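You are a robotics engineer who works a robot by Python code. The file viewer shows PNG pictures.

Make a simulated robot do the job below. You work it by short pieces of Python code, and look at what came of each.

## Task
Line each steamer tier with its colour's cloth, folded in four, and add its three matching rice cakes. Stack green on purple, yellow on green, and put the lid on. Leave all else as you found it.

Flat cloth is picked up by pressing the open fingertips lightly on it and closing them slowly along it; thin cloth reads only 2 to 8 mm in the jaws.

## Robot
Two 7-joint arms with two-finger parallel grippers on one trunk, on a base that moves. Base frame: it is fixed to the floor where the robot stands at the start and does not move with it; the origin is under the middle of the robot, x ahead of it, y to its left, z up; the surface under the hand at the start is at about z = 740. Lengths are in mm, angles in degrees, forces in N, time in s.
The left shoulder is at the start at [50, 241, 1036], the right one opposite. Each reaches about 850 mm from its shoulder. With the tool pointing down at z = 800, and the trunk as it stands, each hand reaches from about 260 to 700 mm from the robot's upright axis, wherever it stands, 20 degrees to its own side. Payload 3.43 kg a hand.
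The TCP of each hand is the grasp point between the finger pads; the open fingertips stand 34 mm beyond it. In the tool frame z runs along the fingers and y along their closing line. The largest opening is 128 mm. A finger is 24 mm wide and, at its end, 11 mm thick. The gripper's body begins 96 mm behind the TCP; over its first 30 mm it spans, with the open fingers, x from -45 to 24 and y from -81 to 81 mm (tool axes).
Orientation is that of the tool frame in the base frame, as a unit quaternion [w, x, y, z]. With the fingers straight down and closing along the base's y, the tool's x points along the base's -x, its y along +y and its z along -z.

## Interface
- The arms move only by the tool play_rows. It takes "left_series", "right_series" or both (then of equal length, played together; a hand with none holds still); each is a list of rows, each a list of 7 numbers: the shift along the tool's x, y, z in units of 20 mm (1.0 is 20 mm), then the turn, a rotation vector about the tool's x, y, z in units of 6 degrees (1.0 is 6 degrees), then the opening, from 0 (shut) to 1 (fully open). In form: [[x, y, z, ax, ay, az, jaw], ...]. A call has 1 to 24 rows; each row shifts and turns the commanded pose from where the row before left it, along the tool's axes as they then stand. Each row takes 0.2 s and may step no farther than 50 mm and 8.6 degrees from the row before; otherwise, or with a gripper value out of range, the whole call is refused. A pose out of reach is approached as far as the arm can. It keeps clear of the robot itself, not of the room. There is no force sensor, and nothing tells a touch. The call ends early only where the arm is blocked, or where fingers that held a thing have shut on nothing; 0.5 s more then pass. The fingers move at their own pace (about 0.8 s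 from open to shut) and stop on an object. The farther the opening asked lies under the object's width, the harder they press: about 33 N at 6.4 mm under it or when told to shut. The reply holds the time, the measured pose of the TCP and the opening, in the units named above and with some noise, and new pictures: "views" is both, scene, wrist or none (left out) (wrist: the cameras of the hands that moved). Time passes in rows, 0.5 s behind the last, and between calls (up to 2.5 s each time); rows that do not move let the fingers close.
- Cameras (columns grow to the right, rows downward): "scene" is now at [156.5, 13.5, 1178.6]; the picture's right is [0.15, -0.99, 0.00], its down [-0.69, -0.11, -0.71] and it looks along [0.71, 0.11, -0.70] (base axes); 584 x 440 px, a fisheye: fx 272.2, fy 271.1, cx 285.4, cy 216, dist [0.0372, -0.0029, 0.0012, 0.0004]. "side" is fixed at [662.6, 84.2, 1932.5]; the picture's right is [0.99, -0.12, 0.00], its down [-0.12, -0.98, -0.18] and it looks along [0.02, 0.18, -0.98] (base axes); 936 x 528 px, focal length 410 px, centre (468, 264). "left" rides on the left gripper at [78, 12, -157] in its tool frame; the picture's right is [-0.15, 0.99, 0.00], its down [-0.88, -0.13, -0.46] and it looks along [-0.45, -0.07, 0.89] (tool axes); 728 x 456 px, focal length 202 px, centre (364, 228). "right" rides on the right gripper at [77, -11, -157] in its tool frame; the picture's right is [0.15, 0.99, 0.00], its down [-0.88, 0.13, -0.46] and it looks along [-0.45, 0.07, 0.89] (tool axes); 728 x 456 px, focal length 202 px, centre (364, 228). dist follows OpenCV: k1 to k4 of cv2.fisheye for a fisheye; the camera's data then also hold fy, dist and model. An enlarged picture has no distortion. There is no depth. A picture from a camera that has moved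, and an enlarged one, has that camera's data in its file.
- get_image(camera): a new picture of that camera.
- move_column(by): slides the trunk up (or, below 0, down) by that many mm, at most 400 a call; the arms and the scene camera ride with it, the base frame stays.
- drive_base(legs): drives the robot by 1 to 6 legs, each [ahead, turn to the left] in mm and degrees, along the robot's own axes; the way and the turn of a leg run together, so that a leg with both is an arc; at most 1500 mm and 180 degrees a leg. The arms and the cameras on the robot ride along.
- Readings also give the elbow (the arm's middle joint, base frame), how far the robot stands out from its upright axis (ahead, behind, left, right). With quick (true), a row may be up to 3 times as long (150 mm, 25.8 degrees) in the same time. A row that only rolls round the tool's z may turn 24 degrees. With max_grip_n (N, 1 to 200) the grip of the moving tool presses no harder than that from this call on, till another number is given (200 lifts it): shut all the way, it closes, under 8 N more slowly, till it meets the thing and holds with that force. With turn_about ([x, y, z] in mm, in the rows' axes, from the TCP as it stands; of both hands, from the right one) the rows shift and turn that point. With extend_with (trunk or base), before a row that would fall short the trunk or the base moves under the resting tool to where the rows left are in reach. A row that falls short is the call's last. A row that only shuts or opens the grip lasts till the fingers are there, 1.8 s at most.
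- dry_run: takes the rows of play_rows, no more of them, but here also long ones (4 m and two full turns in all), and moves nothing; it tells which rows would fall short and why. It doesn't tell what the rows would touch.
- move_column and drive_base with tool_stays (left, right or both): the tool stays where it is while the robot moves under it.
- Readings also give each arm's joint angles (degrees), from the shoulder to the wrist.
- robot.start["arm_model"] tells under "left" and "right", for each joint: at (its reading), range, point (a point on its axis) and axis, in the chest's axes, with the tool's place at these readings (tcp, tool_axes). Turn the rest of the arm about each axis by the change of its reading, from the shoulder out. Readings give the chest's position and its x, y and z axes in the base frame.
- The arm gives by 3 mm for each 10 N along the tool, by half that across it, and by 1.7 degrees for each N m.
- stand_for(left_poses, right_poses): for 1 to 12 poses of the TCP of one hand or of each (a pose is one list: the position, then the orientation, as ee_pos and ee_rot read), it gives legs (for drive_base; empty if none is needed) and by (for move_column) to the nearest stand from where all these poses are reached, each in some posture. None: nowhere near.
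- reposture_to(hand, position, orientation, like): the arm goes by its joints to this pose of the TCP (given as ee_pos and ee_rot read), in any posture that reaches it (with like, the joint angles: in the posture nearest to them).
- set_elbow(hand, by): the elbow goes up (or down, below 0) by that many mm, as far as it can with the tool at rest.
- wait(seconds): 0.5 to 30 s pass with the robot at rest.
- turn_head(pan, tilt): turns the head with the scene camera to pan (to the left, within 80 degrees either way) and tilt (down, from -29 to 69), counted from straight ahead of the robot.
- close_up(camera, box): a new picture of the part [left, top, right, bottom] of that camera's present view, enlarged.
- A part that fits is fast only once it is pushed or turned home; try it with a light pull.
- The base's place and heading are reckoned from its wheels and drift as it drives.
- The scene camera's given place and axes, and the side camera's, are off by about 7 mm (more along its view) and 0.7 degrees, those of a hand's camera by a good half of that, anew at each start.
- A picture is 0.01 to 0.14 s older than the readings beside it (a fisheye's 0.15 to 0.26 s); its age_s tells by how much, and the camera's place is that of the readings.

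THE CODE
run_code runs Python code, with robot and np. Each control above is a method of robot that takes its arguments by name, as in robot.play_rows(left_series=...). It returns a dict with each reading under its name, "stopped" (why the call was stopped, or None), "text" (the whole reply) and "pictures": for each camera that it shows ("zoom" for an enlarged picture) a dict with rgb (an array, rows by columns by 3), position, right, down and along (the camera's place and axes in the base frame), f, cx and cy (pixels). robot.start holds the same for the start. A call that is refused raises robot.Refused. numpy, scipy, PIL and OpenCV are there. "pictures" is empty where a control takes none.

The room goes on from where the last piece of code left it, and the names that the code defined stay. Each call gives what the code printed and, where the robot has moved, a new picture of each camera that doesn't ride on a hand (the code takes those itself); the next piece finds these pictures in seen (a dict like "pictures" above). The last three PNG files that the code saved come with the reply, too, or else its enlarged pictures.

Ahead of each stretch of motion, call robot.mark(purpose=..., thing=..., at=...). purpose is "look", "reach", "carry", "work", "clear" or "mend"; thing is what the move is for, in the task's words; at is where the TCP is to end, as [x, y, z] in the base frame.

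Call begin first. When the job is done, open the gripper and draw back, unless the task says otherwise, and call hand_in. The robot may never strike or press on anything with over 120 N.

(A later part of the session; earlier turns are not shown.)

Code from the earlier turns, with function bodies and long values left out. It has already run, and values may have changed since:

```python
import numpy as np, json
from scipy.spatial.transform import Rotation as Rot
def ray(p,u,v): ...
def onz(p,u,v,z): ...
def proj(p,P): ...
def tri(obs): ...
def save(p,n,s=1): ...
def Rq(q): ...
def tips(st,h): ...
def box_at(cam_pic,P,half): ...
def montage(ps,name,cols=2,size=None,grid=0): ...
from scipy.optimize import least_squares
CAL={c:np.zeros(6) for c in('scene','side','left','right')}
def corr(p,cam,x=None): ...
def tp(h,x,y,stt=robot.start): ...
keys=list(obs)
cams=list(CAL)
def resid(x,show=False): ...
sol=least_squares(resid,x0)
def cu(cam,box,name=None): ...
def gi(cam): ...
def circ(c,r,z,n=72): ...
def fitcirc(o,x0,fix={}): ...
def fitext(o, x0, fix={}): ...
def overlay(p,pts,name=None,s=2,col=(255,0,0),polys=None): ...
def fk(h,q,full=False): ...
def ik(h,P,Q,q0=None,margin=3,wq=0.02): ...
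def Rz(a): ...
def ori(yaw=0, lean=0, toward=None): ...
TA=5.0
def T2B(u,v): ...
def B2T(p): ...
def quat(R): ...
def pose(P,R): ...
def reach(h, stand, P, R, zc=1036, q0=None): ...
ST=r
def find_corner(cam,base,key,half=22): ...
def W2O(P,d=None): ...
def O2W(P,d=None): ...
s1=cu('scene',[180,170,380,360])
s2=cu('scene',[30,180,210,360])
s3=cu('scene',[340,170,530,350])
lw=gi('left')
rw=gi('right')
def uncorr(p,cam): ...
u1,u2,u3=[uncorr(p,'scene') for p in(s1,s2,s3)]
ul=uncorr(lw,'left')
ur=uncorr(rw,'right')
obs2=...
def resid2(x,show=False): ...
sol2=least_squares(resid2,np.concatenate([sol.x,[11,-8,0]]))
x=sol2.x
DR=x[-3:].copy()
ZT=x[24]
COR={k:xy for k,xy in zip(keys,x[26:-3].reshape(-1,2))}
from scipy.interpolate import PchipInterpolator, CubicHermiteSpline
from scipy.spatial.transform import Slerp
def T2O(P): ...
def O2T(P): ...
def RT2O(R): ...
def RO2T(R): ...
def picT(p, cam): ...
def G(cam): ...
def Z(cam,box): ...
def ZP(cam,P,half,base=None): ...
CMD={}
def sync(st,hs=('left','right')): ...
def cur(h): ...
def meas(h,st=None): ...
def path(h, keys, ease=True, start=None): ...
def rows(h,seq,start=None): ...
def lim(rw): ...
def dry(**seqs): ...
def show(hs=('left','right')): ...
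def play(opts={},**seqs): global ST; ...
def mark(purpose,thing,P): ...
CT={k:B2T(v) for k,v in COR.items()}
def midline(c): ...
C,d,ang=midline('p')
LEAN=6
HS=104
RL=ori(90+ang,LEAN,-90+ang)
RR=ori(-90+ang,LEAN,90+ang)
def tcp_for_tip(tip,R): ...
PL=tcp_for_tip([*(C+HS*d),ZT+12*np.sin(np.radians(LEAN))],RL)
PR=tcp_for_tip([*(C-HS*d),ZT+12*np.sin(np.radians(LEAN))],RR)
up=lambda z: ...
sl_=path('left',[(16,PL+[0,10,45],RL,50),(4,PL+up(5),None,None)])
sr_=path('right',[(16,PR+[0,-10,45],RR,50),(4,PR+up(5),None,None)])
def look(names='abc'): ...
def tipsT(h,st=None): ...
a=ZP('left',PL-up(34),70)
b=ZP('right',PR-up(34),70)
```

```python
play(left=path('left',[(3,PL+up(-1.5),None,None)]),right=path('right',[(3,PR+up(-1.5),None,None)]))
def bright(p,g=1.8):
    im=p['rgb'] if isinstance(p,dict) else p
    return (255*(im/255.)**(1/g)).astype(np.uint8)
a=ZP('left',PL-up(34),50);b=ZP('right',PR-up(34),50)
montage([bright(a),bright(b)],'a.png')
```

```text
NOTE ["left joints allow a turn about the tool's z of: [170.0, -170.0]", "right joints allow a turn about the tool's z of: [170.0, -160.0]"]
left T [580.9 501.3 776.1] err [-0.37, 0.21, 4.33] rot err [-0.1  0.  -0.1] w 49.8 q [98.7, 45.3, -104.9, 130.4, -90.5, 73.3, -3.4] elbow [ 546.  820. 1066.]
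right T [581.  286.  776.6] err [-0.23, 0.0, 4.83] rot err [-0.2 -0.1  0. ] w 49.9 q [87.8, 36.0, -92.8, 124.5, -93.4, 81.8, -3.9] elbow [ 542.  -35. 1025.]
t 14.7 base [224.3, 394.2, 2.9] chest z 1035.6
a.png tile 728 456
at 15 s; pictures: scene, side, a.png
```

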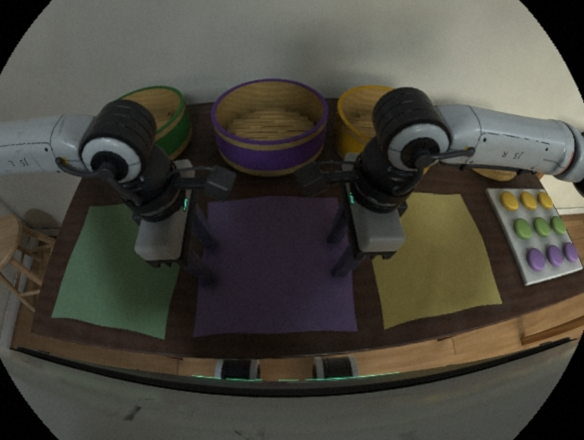

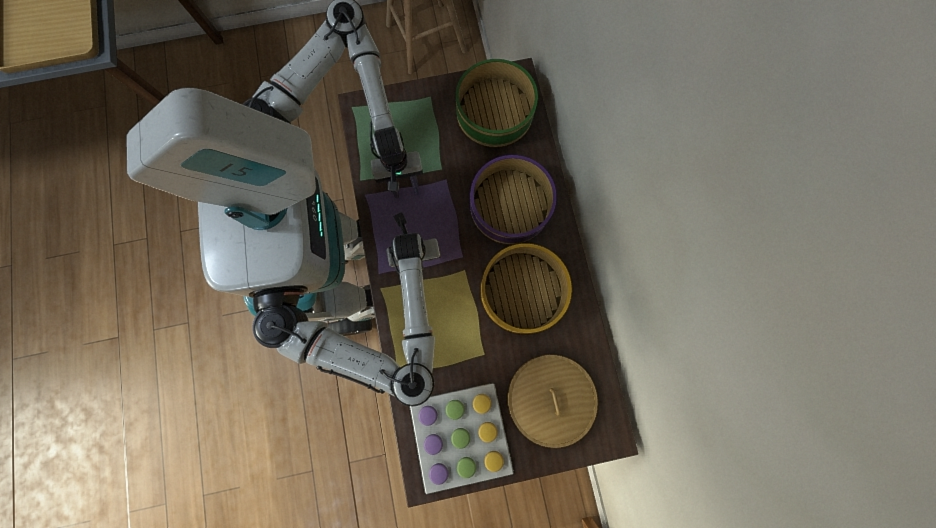

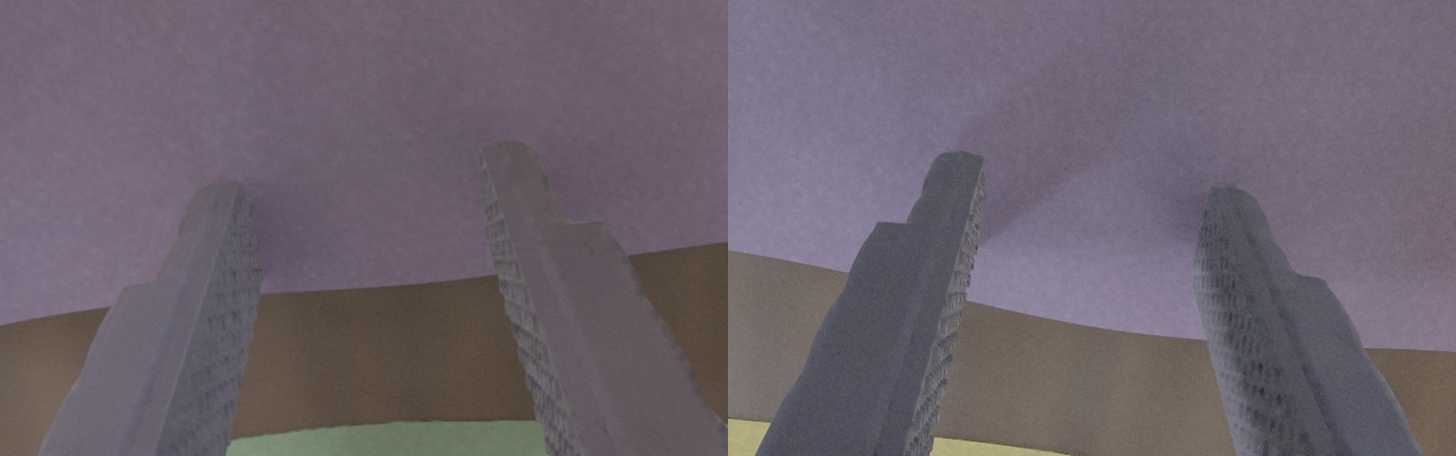

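```python
ZC=741.2
mark('work','purple cloth',PL+up(1))
def pinch_seq(h,P,w0=50,n=9):
    s=path(h,[(2,P,None,None)])
    p,r,_=s[-1]
    ws=list(np.linspace(w0,14,n+1)[1:])+[7,0,0]
    return s+[(p,r,w) for w in ws]
play(left=pinch_seq('left',PL+up(0.6)),right=pinch_seq('right',PR+up(1.0)))
a=ZP('left',PL-up(34),70);b=ZP('right',PR-up(34),70)
montage([bright(a),bright(b)],'a.png')
c=Z('scene',[170,170,390,360]);save(bright(c),'b.png',1.5)
```

```text
NOTE ["left joints allow a turn about the tool's z of: [170.0, -170.0]", "right joints allow a turn about the tool's z of: [170.0, -160.0]"]
left T [581.4 500.9 776.2] err [0.09, -0.24, 2.33] rot err [ 0.1 -0.3  0.2] w 1.9 q [98.8, 45.1, -104.8, 130.6, -90.8, 73.6, -2.6] elbow [ 546.  819. 1066.]
right T [581.7 286.4 776.6] err [0.4, 0.35, 2.33] rot err [ 0.2 -0.3 -0.1] w 1.9 q [87.8, 36.1, -92.7, 124.7, -93.6, 81.7, -3.6] elbow [ 542.  -36. 1024.]
t 20.1 base [224.3, 394.2, 2.9] chest z 1035.2
a.png tile 728 456
at 20 s; pictures: scene, side, a.png, b.png
```

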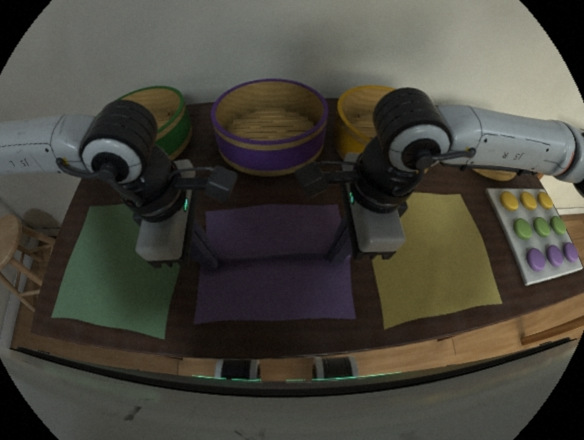

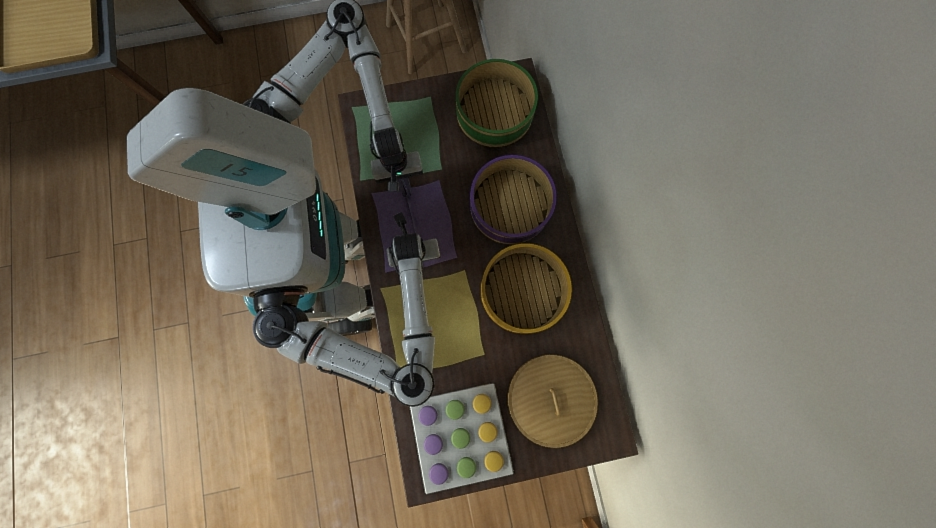

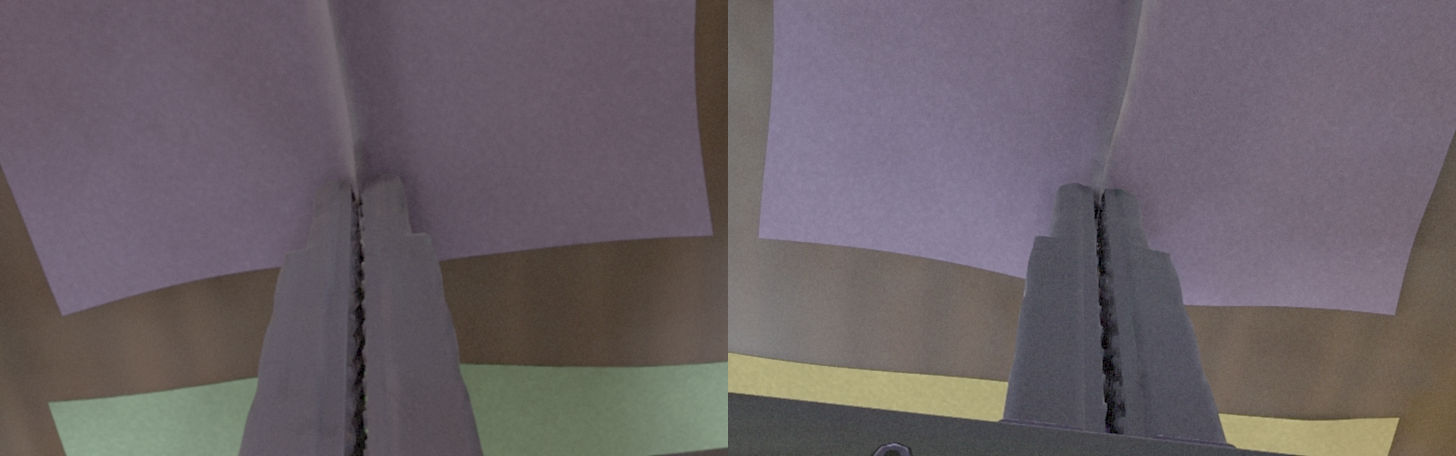

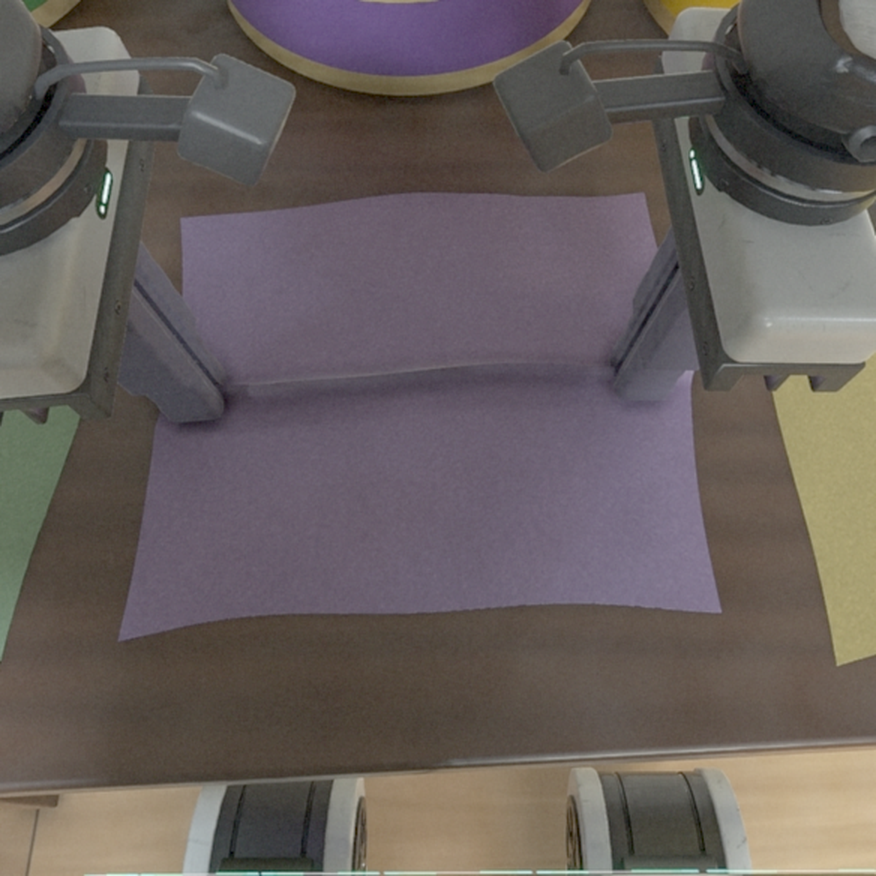

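```python
print([onz(c,u/1.5,v/1.5,741) for u,v in[(181,217),(644,193),(721,612),(118,641)]])
mark('work','purple cloth',PL+[-45,0,118])
play(left=path('left',[(5,PL+[-8,0,55],None,None),(6,PL+[-45,0,118],None,None)]),right=path('right',[(5,PR+[-8,0,55],None,None),(6,PR+[-45,0,118],None,None)]))
a=G('left');b=G('right')
montage([bright(a),bright(b)],'a.png')
c=Z('scene',[160,170,400,380]);save(bright(c),'b.png',1.5)
d_=Z('side',[340,150,520,300]);save(bright(d_),'c.png')
```

```text
[array([684.3, 517.8, 741. ]), array([689.1, 270.3, 741. ]), array([475.3, 270.7, 741. ]), array([475.4, 519. , 741. ])]
NOTE ["left joints allow a turn about the tool's z of: [180.0, -200.0]", "right joints allow a turn about the tool's z of: [220.0, -180.0]"]
left T [536.4 501.8 891.5] err [0.08, 0.68, 0.23] rot err [-0.  -0.2  0.2] w 1.9 q [112.9, 47.0, -91.8, 136.4, -68.7, 83.0, 1.6] elbow [ 525.  827. 1124.]
right T [536.3 285.6 891.7] err [0.04, -0.41, 0.43] rot err [ 0.1 -0.2 -0.1] w 1.9 q [100.9, 36.4, -80.6, 130.9, -73.5, 89.9, 3.7] elbow [ 536.  -38. 1089.]
t 22.8 base [224.3, 394.2, 2.9] chest z 1036.4
a.png tile 728 456
at 24 s; pictures: scene, side, a.png, b.png, c.png
```

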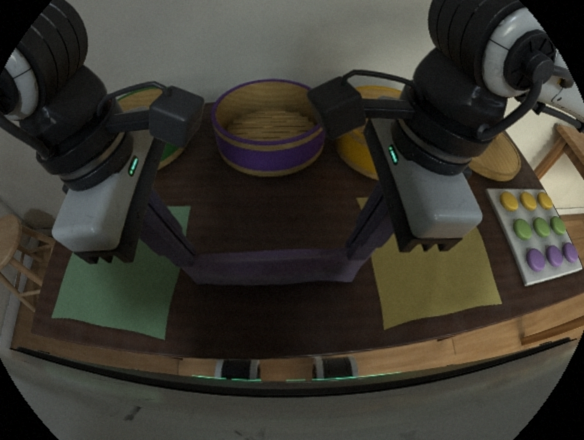

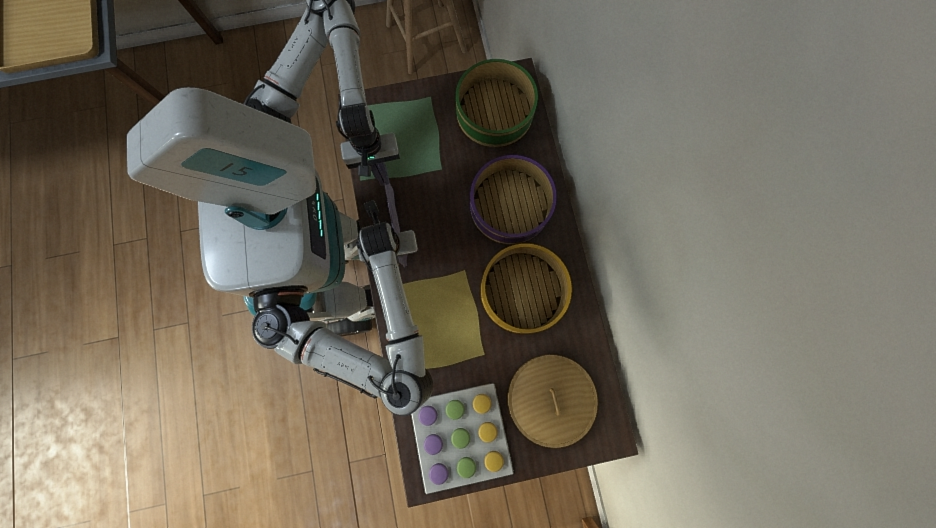

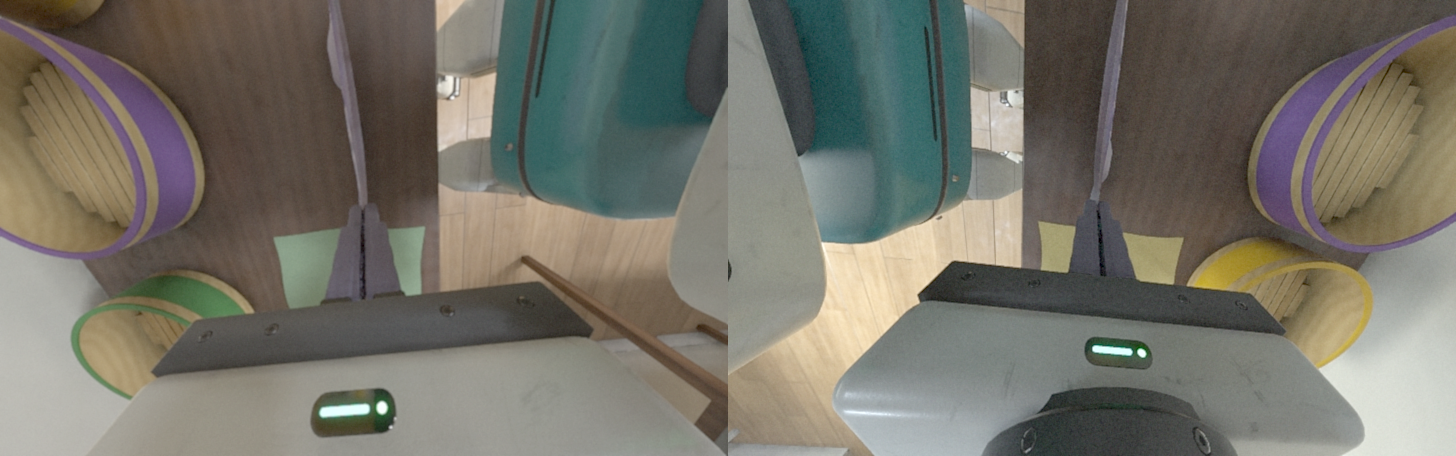

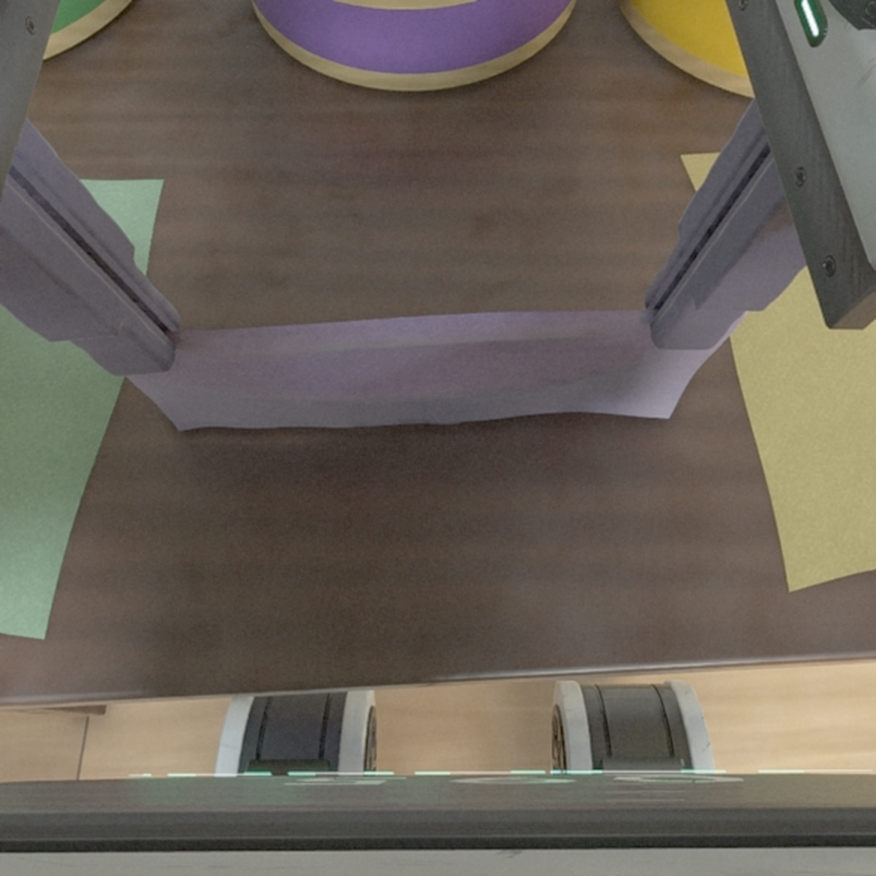

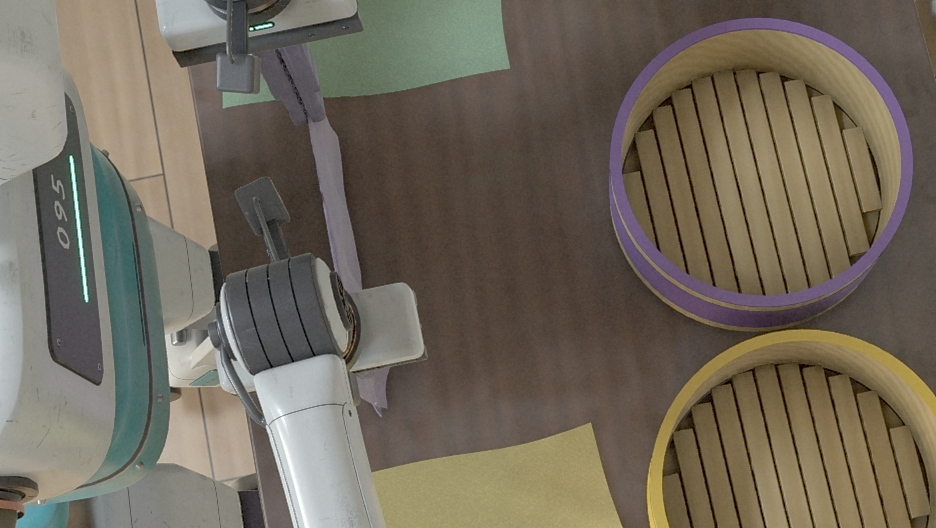

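```python
def leanR(R,a,toward):
    # a>0: the fingers point toward that heading
    tw=np.radians(toward);return Rot.from_rotvec(np.array([np.sin(tw),-np.cos(tw),0])*np.radians(a)).as_matrix()@R
def laydown(h,R0,side,C,d,u0,fw):
    # fw: unit vector of the drag; u0: start offset along it
    keys=[]
    for n,du,z,le in((3,25,102,2),(3,62,74,6),(3,100,40,11),(4,132,13,15)):
        R=leanR(R0,le,np.degrees(np.arctan2(-fw[1],-fw[0])))
        keys.append((n,tcp_for_tip([*(C+side*HS*d+fw*(u0+du)),ZC+z],R),R,None))
    return path(h,keys)
fw=np.array([d[1],-d[0]])
sl_=laydown('left',RL,1,C,d,-45,fw);sr_=laydown('right',RR,-1,C,d,-45,fw)
r=dry(left=sl_,right=sr_)
if 'every row is in reach' in r['text']:
    mark('work','purple cloth',sl_[-1][0]);play(left=sl_,right=sr_)
a=G('left');b=G('right')
montage([bright(a),bright(b)],'a.png')
c=Z('scene',[170,160,390,350]);save(bright(c),'b.png',1.5)
```

```text
left 13 rows, max step (np.float64(18.9), np.float64(1.8))
right 13 rows, max step (np.float64(18.9), np.float64(1.8))
every row is in reach
NOTE ["left joints allow a turn about the tool's z of: [140.0, -220.0]", "right joints allow a turn about the tool's z of: [230.0, -140.0]"]
left T [676.7 501.2 786.9] err [-0.34, 0.06, 0.04] rot err [-0.  -0.2  0. ] w 1.9 q [94.8, 35.8, -100.3, 95.2, -70.9, 84.2, -29.9] elbow [ 576.  777. 1054.]
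right T [676.9 285.9 786.6] err [-0.09, -0.05, -0.26] rot err [-0.  -0.2 -0.1] w 1.9 q [86.4, 25.8, -88.8, 88.1, -77.5, 91.6, -29.1] elbow [ 569.   12. 1017.]
t 26.6 base [224.3, 394.2, 2.9] chest z 1035.3
a.png tile 728 456
at 27 s; pictures: scene, side, a.png, b.png
```

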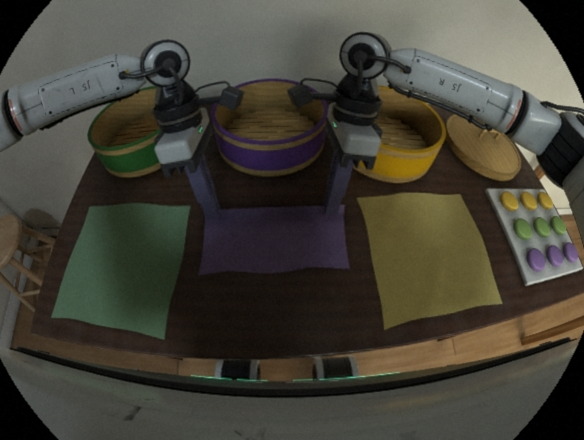

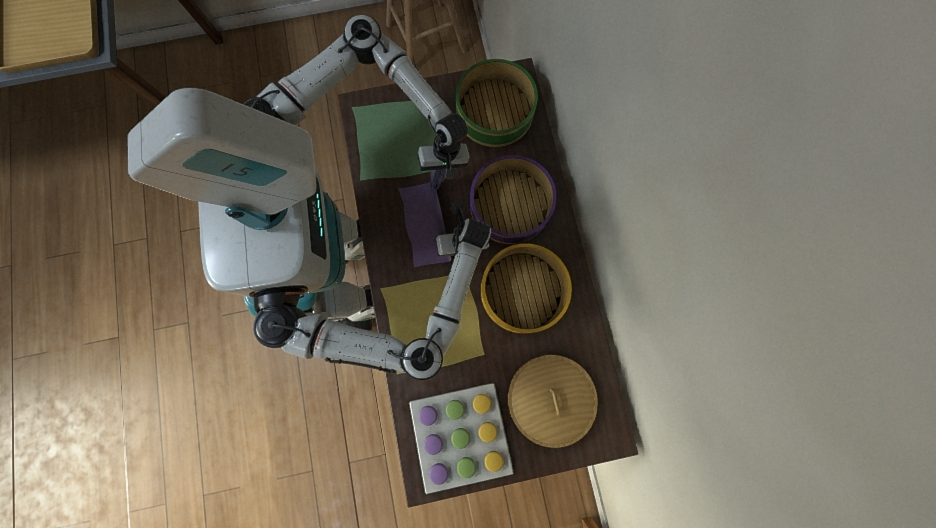

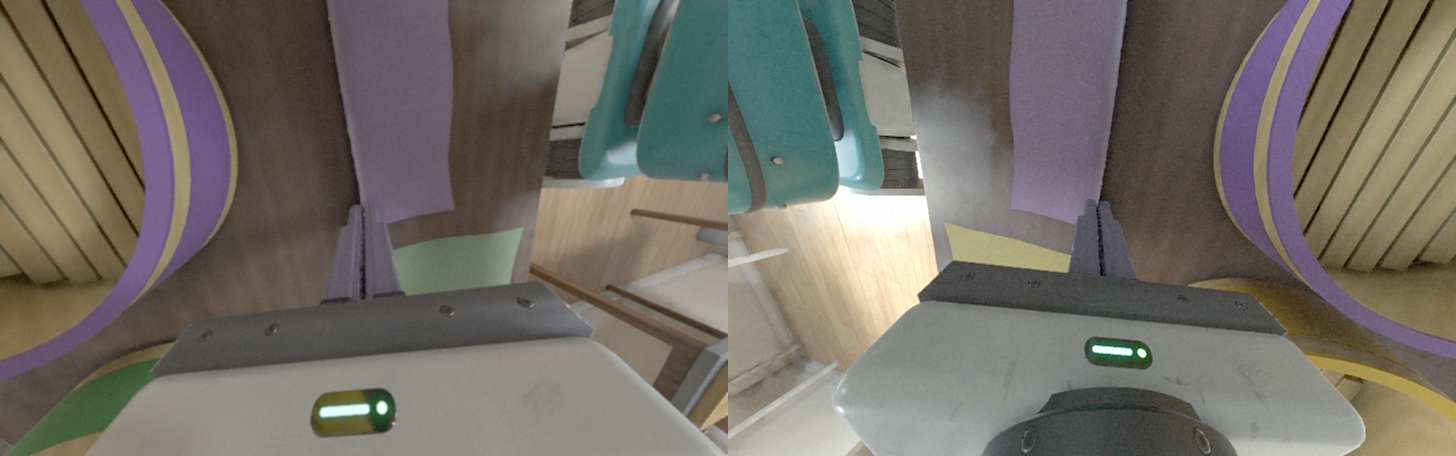

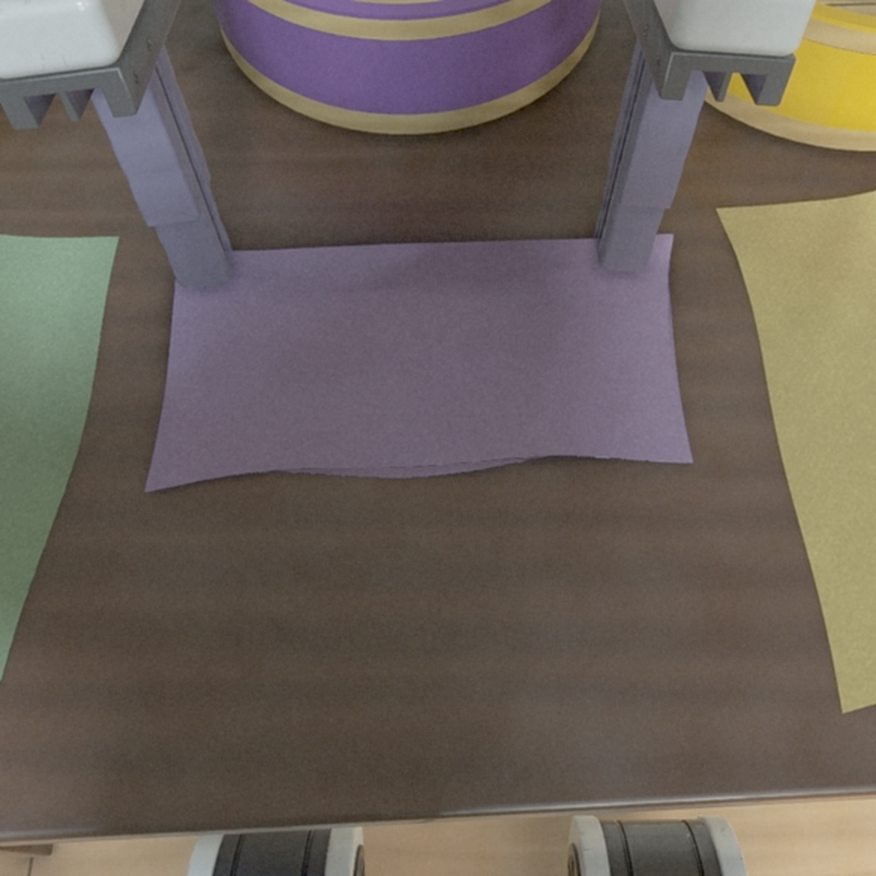

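```python
Pl,Rl,_=cur('left');Pr,Rr,_=cur('right')
Cg,dg,angg=midline('g');print(Cg,dg,angg)
RLg=ori(90+angg,LEAN,-90+angg)
sl_=path('left',[(4,Pl+[0,0,1],None,44),(1,None,None,None),(4,Pl+[6,5,45],None,None),(12,[590,740,880],RLg,50)])
sr_=path('right',[(4,Pr+[0,0,1],None,44),(1,None,None,None),(4,Pr+[6,-5,45],Rz(8)@Rr,None),(12,[630,385,835],ori(-10),50)])
print(lim(rows('right',sr_)[0]))
mark('clear','purple cloth',sr_[8][0])
play(left=sl_[:9],right=sr_[:9])
c=Z('scene',[170,160,390,350]);save(bright(c),'b.png',1.5)
a=G('left');b=G('right')
montage([bright(a),bright(b)],'a.png')
```

```text
[581.1 683.7] [0. 1.] -2.8423242334330485
(np.float64(15.3), np.float64(7.9))
NOTE ["left joints allow a turn about the tool's z of: [140.0, -220.0]", "right joints allow a turn about the tool's z of: [230.0, -130.0]"]
left T [683.1 506.8 832.4] err [0.0, 0.7, 0.54] rot err [-0.  -0.1  0. ] w 44.0 q [99.4, 36.1, -98.8, 93.7, -66.7, 88.9, -30.7] elbow [ 573.  778. 1076.]
right T [683.7 281.  831.9] err [0.69, 0.01, 0.04] rot err [ 0.1 -0.  -0. ] w 44.0 q [90.4, 24.2, -86.4, 85.0, -74.4, 98.2, -37.2] elbow [ 573.   20. 1039.]
t 29.7 base [224.3, 394.2, 2.9] chest z 1035.7
a.png tile 728 456
at 30 s; pictures: scene, side, b.png, a.png
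```

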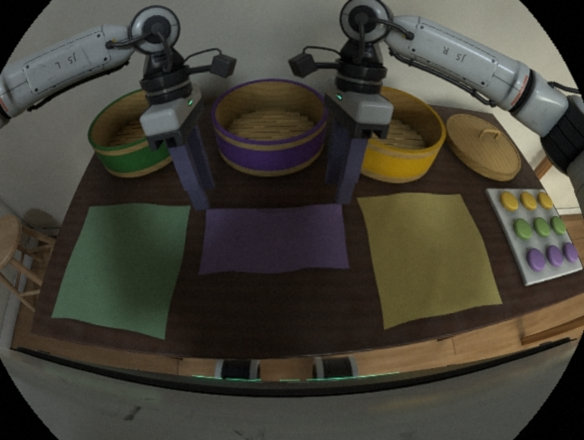

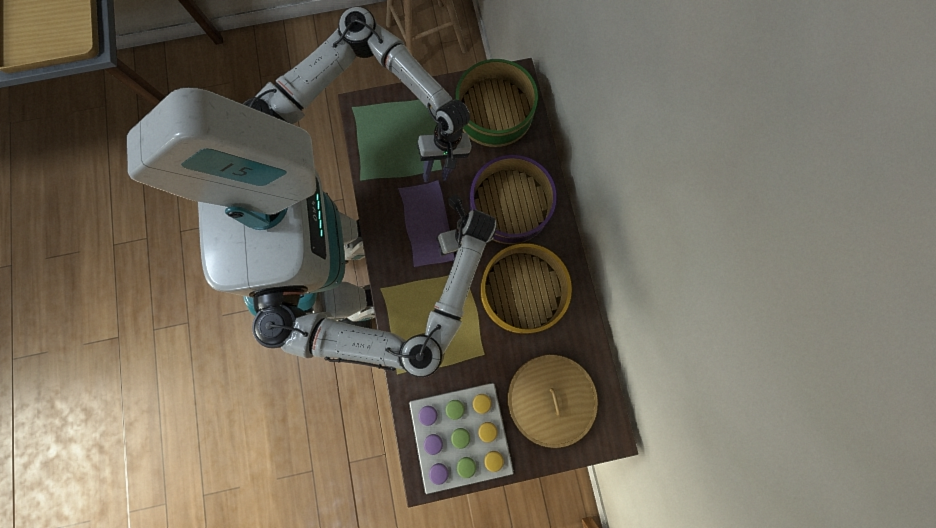

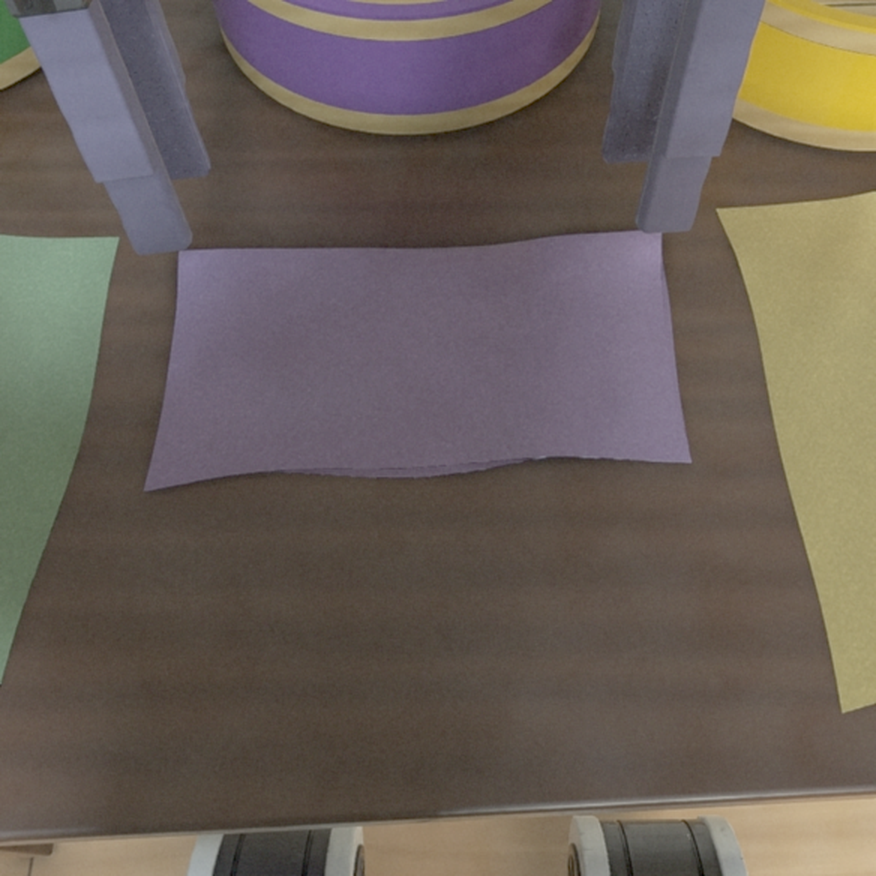

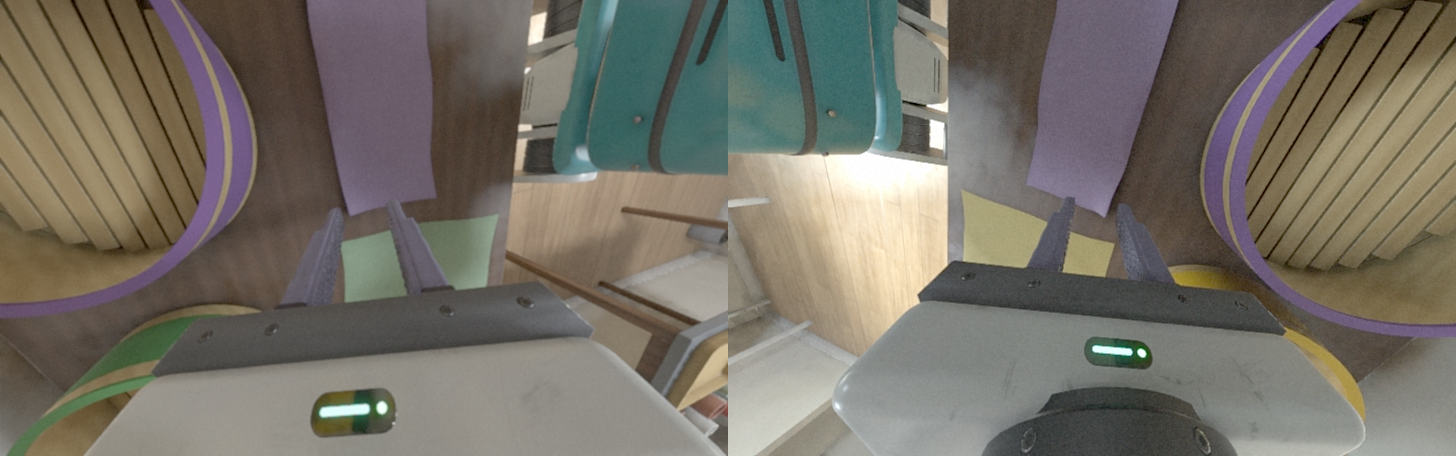

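```python
q=np.array([onz(c,u/1.5,v/1.5,z) for u,v,z in[(180,250,745),(662,232,745),(692,463,742),(144,491,742),(420,247,745),(420,472,742)]]);print(q)
sdz=Z('side',[385,170,470,275]);save(bright(sdz),'a.png')
Cs=np.array([(q[4,0]+q[5,0])/2,q[:4,1].mean()]);print(Cs)
PS=np.array([*Cs,ZC+34+1.2])
sl_=path('left',[(4,[668,560,850],None,None),(12,[590,770,870],RLg,50)])
sr_=path('right',[(13,PS+[0,-3,30],ori(0),50),(3,PS+up(1),None,None)])
r=dry(left=sl_,right=sr_)
```

```text
[[686.5 515.6 745. ]
 [686.9 263.  745. ]
 [559.5 269.3 742. ]
 [557.4 517.6 742. ]
 [682.9 390.8 745. ]
 [560.8 393.6 742. ]]
[621.8 391.4]
left 16 rows, max step (np.float64(22.6), np.float64(1.8))
right 16 rows, max step (np.float64(13.1), np.float64(9.1))
every row is in reach
at 30 s; pictures: scene, side, a.png
```

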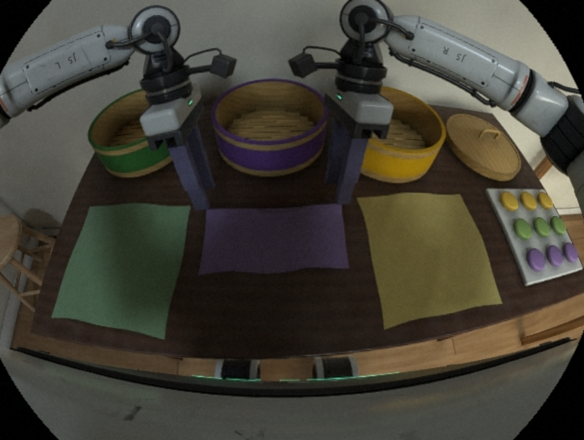

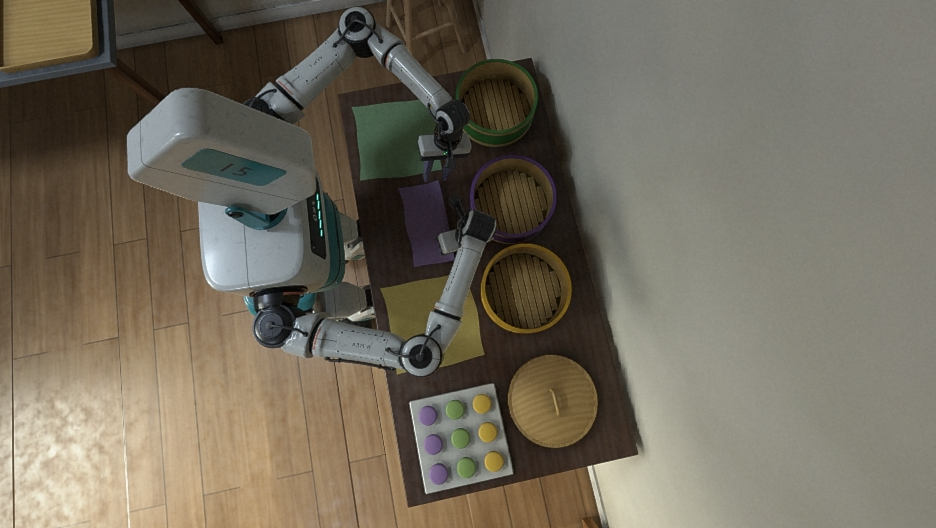

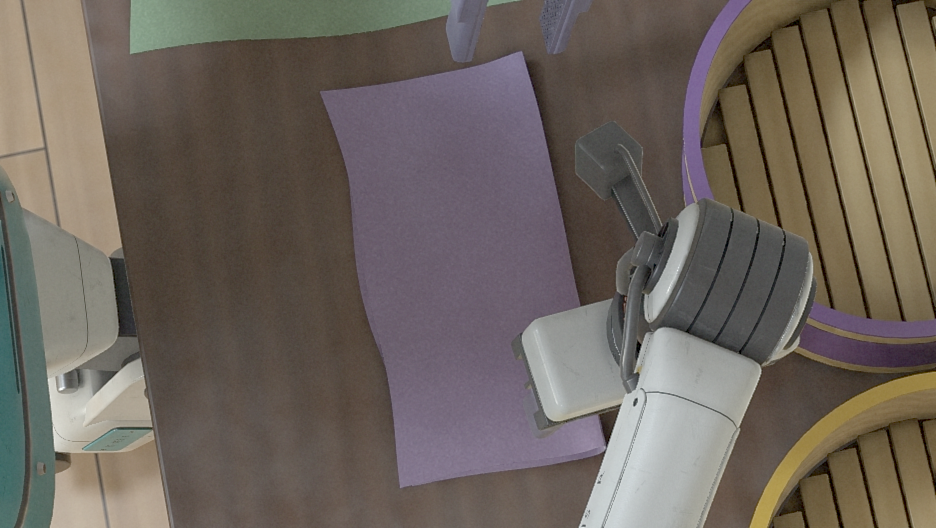

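```python
sl_=path('left',[(4,[668,560,850],None,None),(16,[590,770,870],RLg,50)])
sr_=path('right',[(15,PS+[0,-3,25],ori(0),56),(3,PS+up(2),None,None),(2,PS+up(-2.7),None,None)])
mark('reach','purple cloth',PS)
play(left=sl_,right=sr_)
mark('work','purple cloth',PS)
play(right=pinch_seq('right',PS+up(-2.7),56,10)[2:])
c=Z('scene',[170,160,390,350]);save(bright(c),'b.png',1.5)
b=ZP('right',PS-up(34),90);save(bright(b),'a.png',1.5)
```

```text
NOTE ["left joints allow a turn about the tool's z of: [110.0, -230.0]", "right joints allow a turn about the tool's z of: [270.0, -80.0]"]
left T [590.1 770.1 869.6] err [0.08, 0.11, -0.4] rot err [ 0.2  0.  -0.2] w 49.9 q [104.9, 91.4, -91.5, 120.3, -78.3, 98.9, -60.1] elbow [ 332.  933. 1041.]
right T [622.2 390.7 775.9] err [0.39, -0.67, 2.2] rot err [ 0.1 -0.  -0.1] w 56.0 q [86.1, 10.5, -90.8, 101.0, -94.0, 89.2, -91.8] elbow [ 593.   92. 1017.]
t 34.1 base [224.3, 394.2, 2.9] chest z 1038.3
NOTE ["right joints allow a turn about the tool's z of: [270.0, -80.0]"]
right T [622.7 390.9 777.3] err [0.91, -0.42, 3.6] rot err [-0.1 -0.1 -0.1] w 9.0 q [86.3, 10.3, -90.8, 100.8, -93.9, 89.4, -91.8] elbow [ 593.   93. 1018.]
t 37.5 base [224.3, 394.2, 2.9] chest z 1038.2
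at 38 s; pictures: scene, side, b.png, a.png
```

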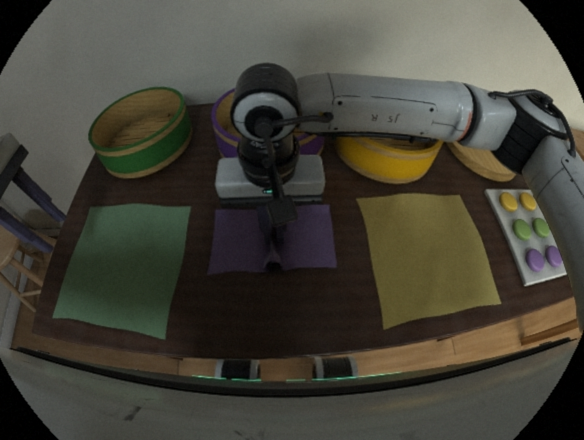

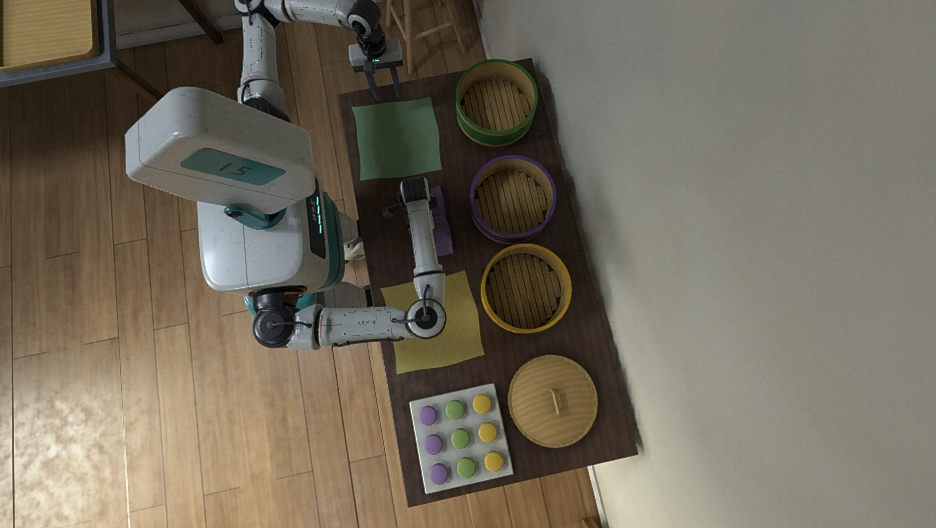

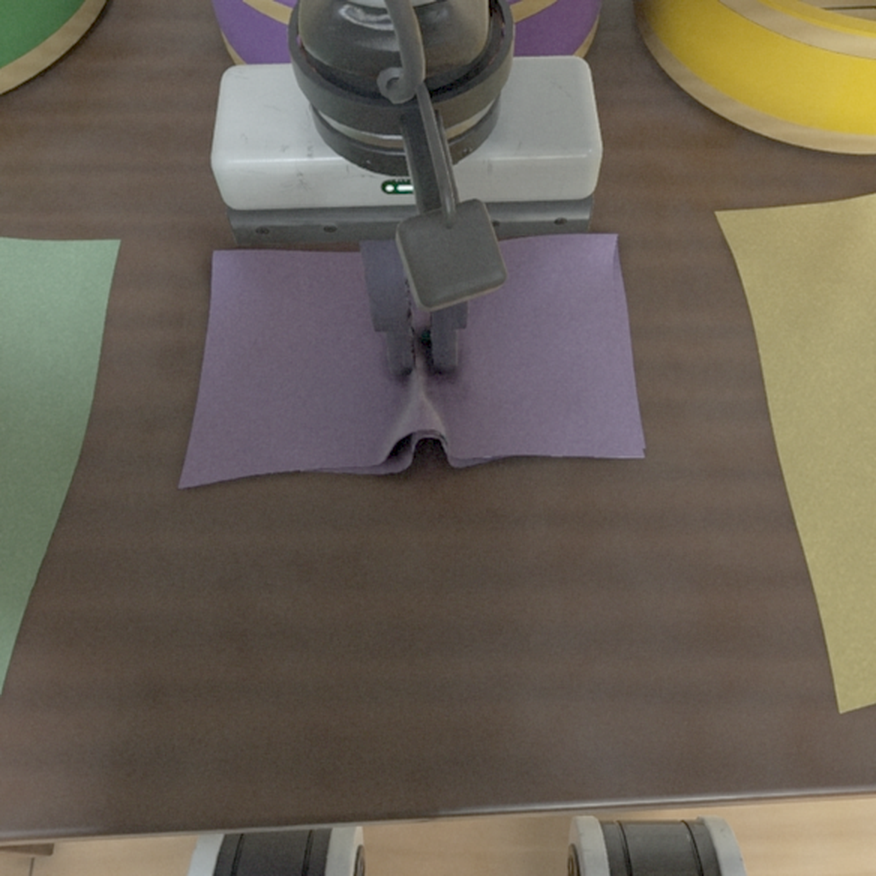

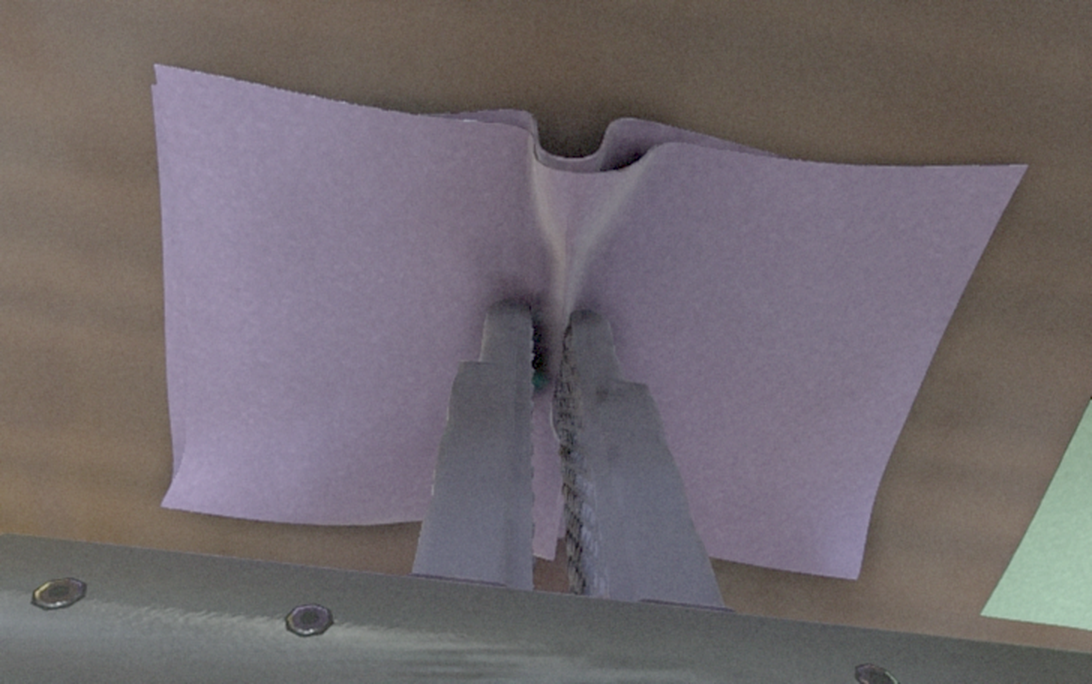

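```python
mark('work','purple cloth',PS+up(120))
play(right=path('right',[(2,PS+up(2),None,None),(3,PS+up(25),None,None)]))
b=ZP('right',PS-up(14),90);save(bright(b),'a.png',1.5)
```

```text
NOTE ["right joints allow a turn about the tool's z of: [260.0, -80.0]"]
right T [622.2 391.5 801.5] err [0.36, 0.13, 0.1] rot err [-0.  -0.1 -0.1] w 3.4 q [88.5, 10.3, -88.6, 101.2, -91.3, 91.4, -91.5] elbow [ 594.   92. 1031.]
t 38.8 base [224.3, 394.2, 2.9] chest z 1038.2
at 39 s; pictures: scene, side, a.png
```

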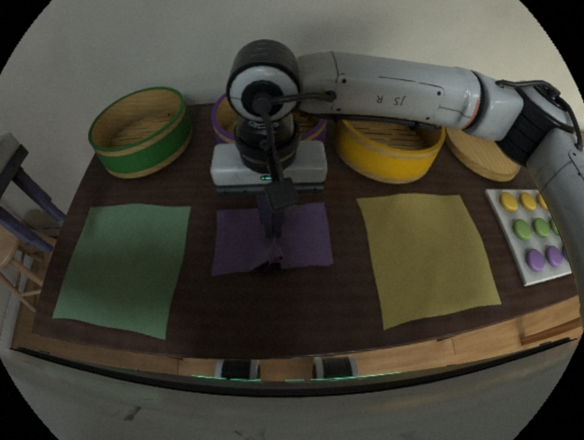

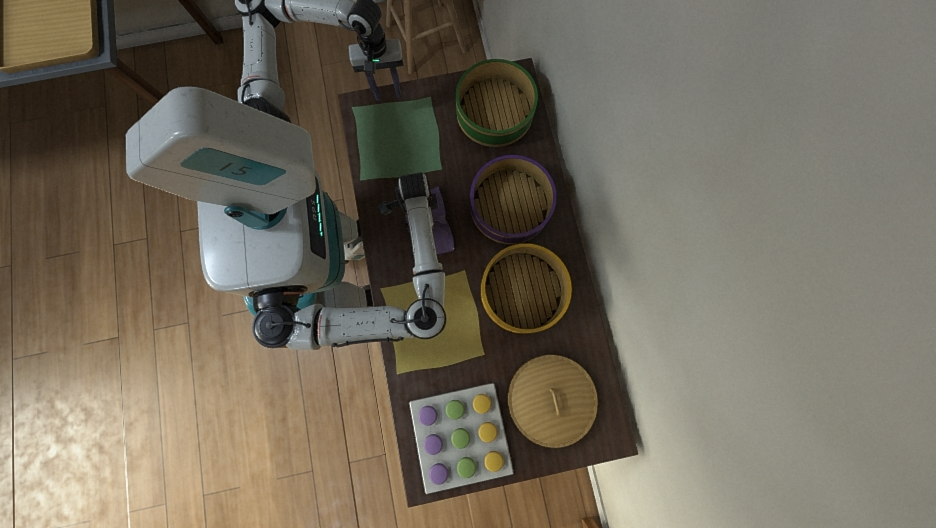

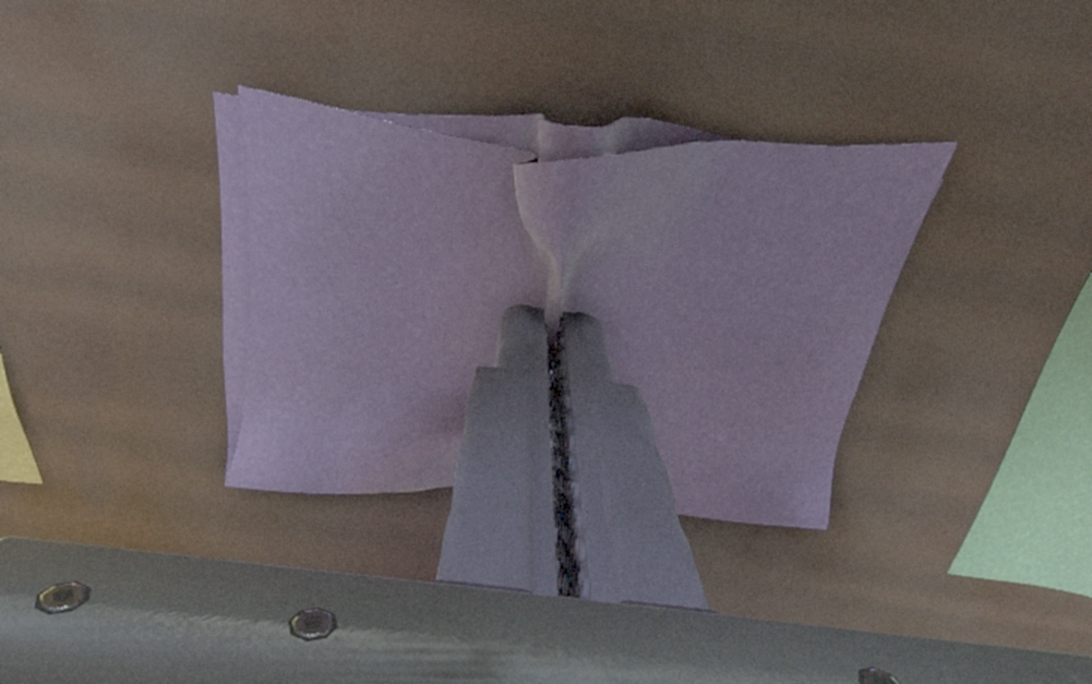

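```python
c=ZP('scene',[600,391,750],50);save(bright(c),'b.png',1.8)
b=ZP('right',[590,391,755],45);save(bright(b),'a.png',1.5)
d_=ZP('side',[650,391,755],45);save(bright(d_),'c.png')
```

```text
at 41 s; pictures: b.png, a.png, c.png
```

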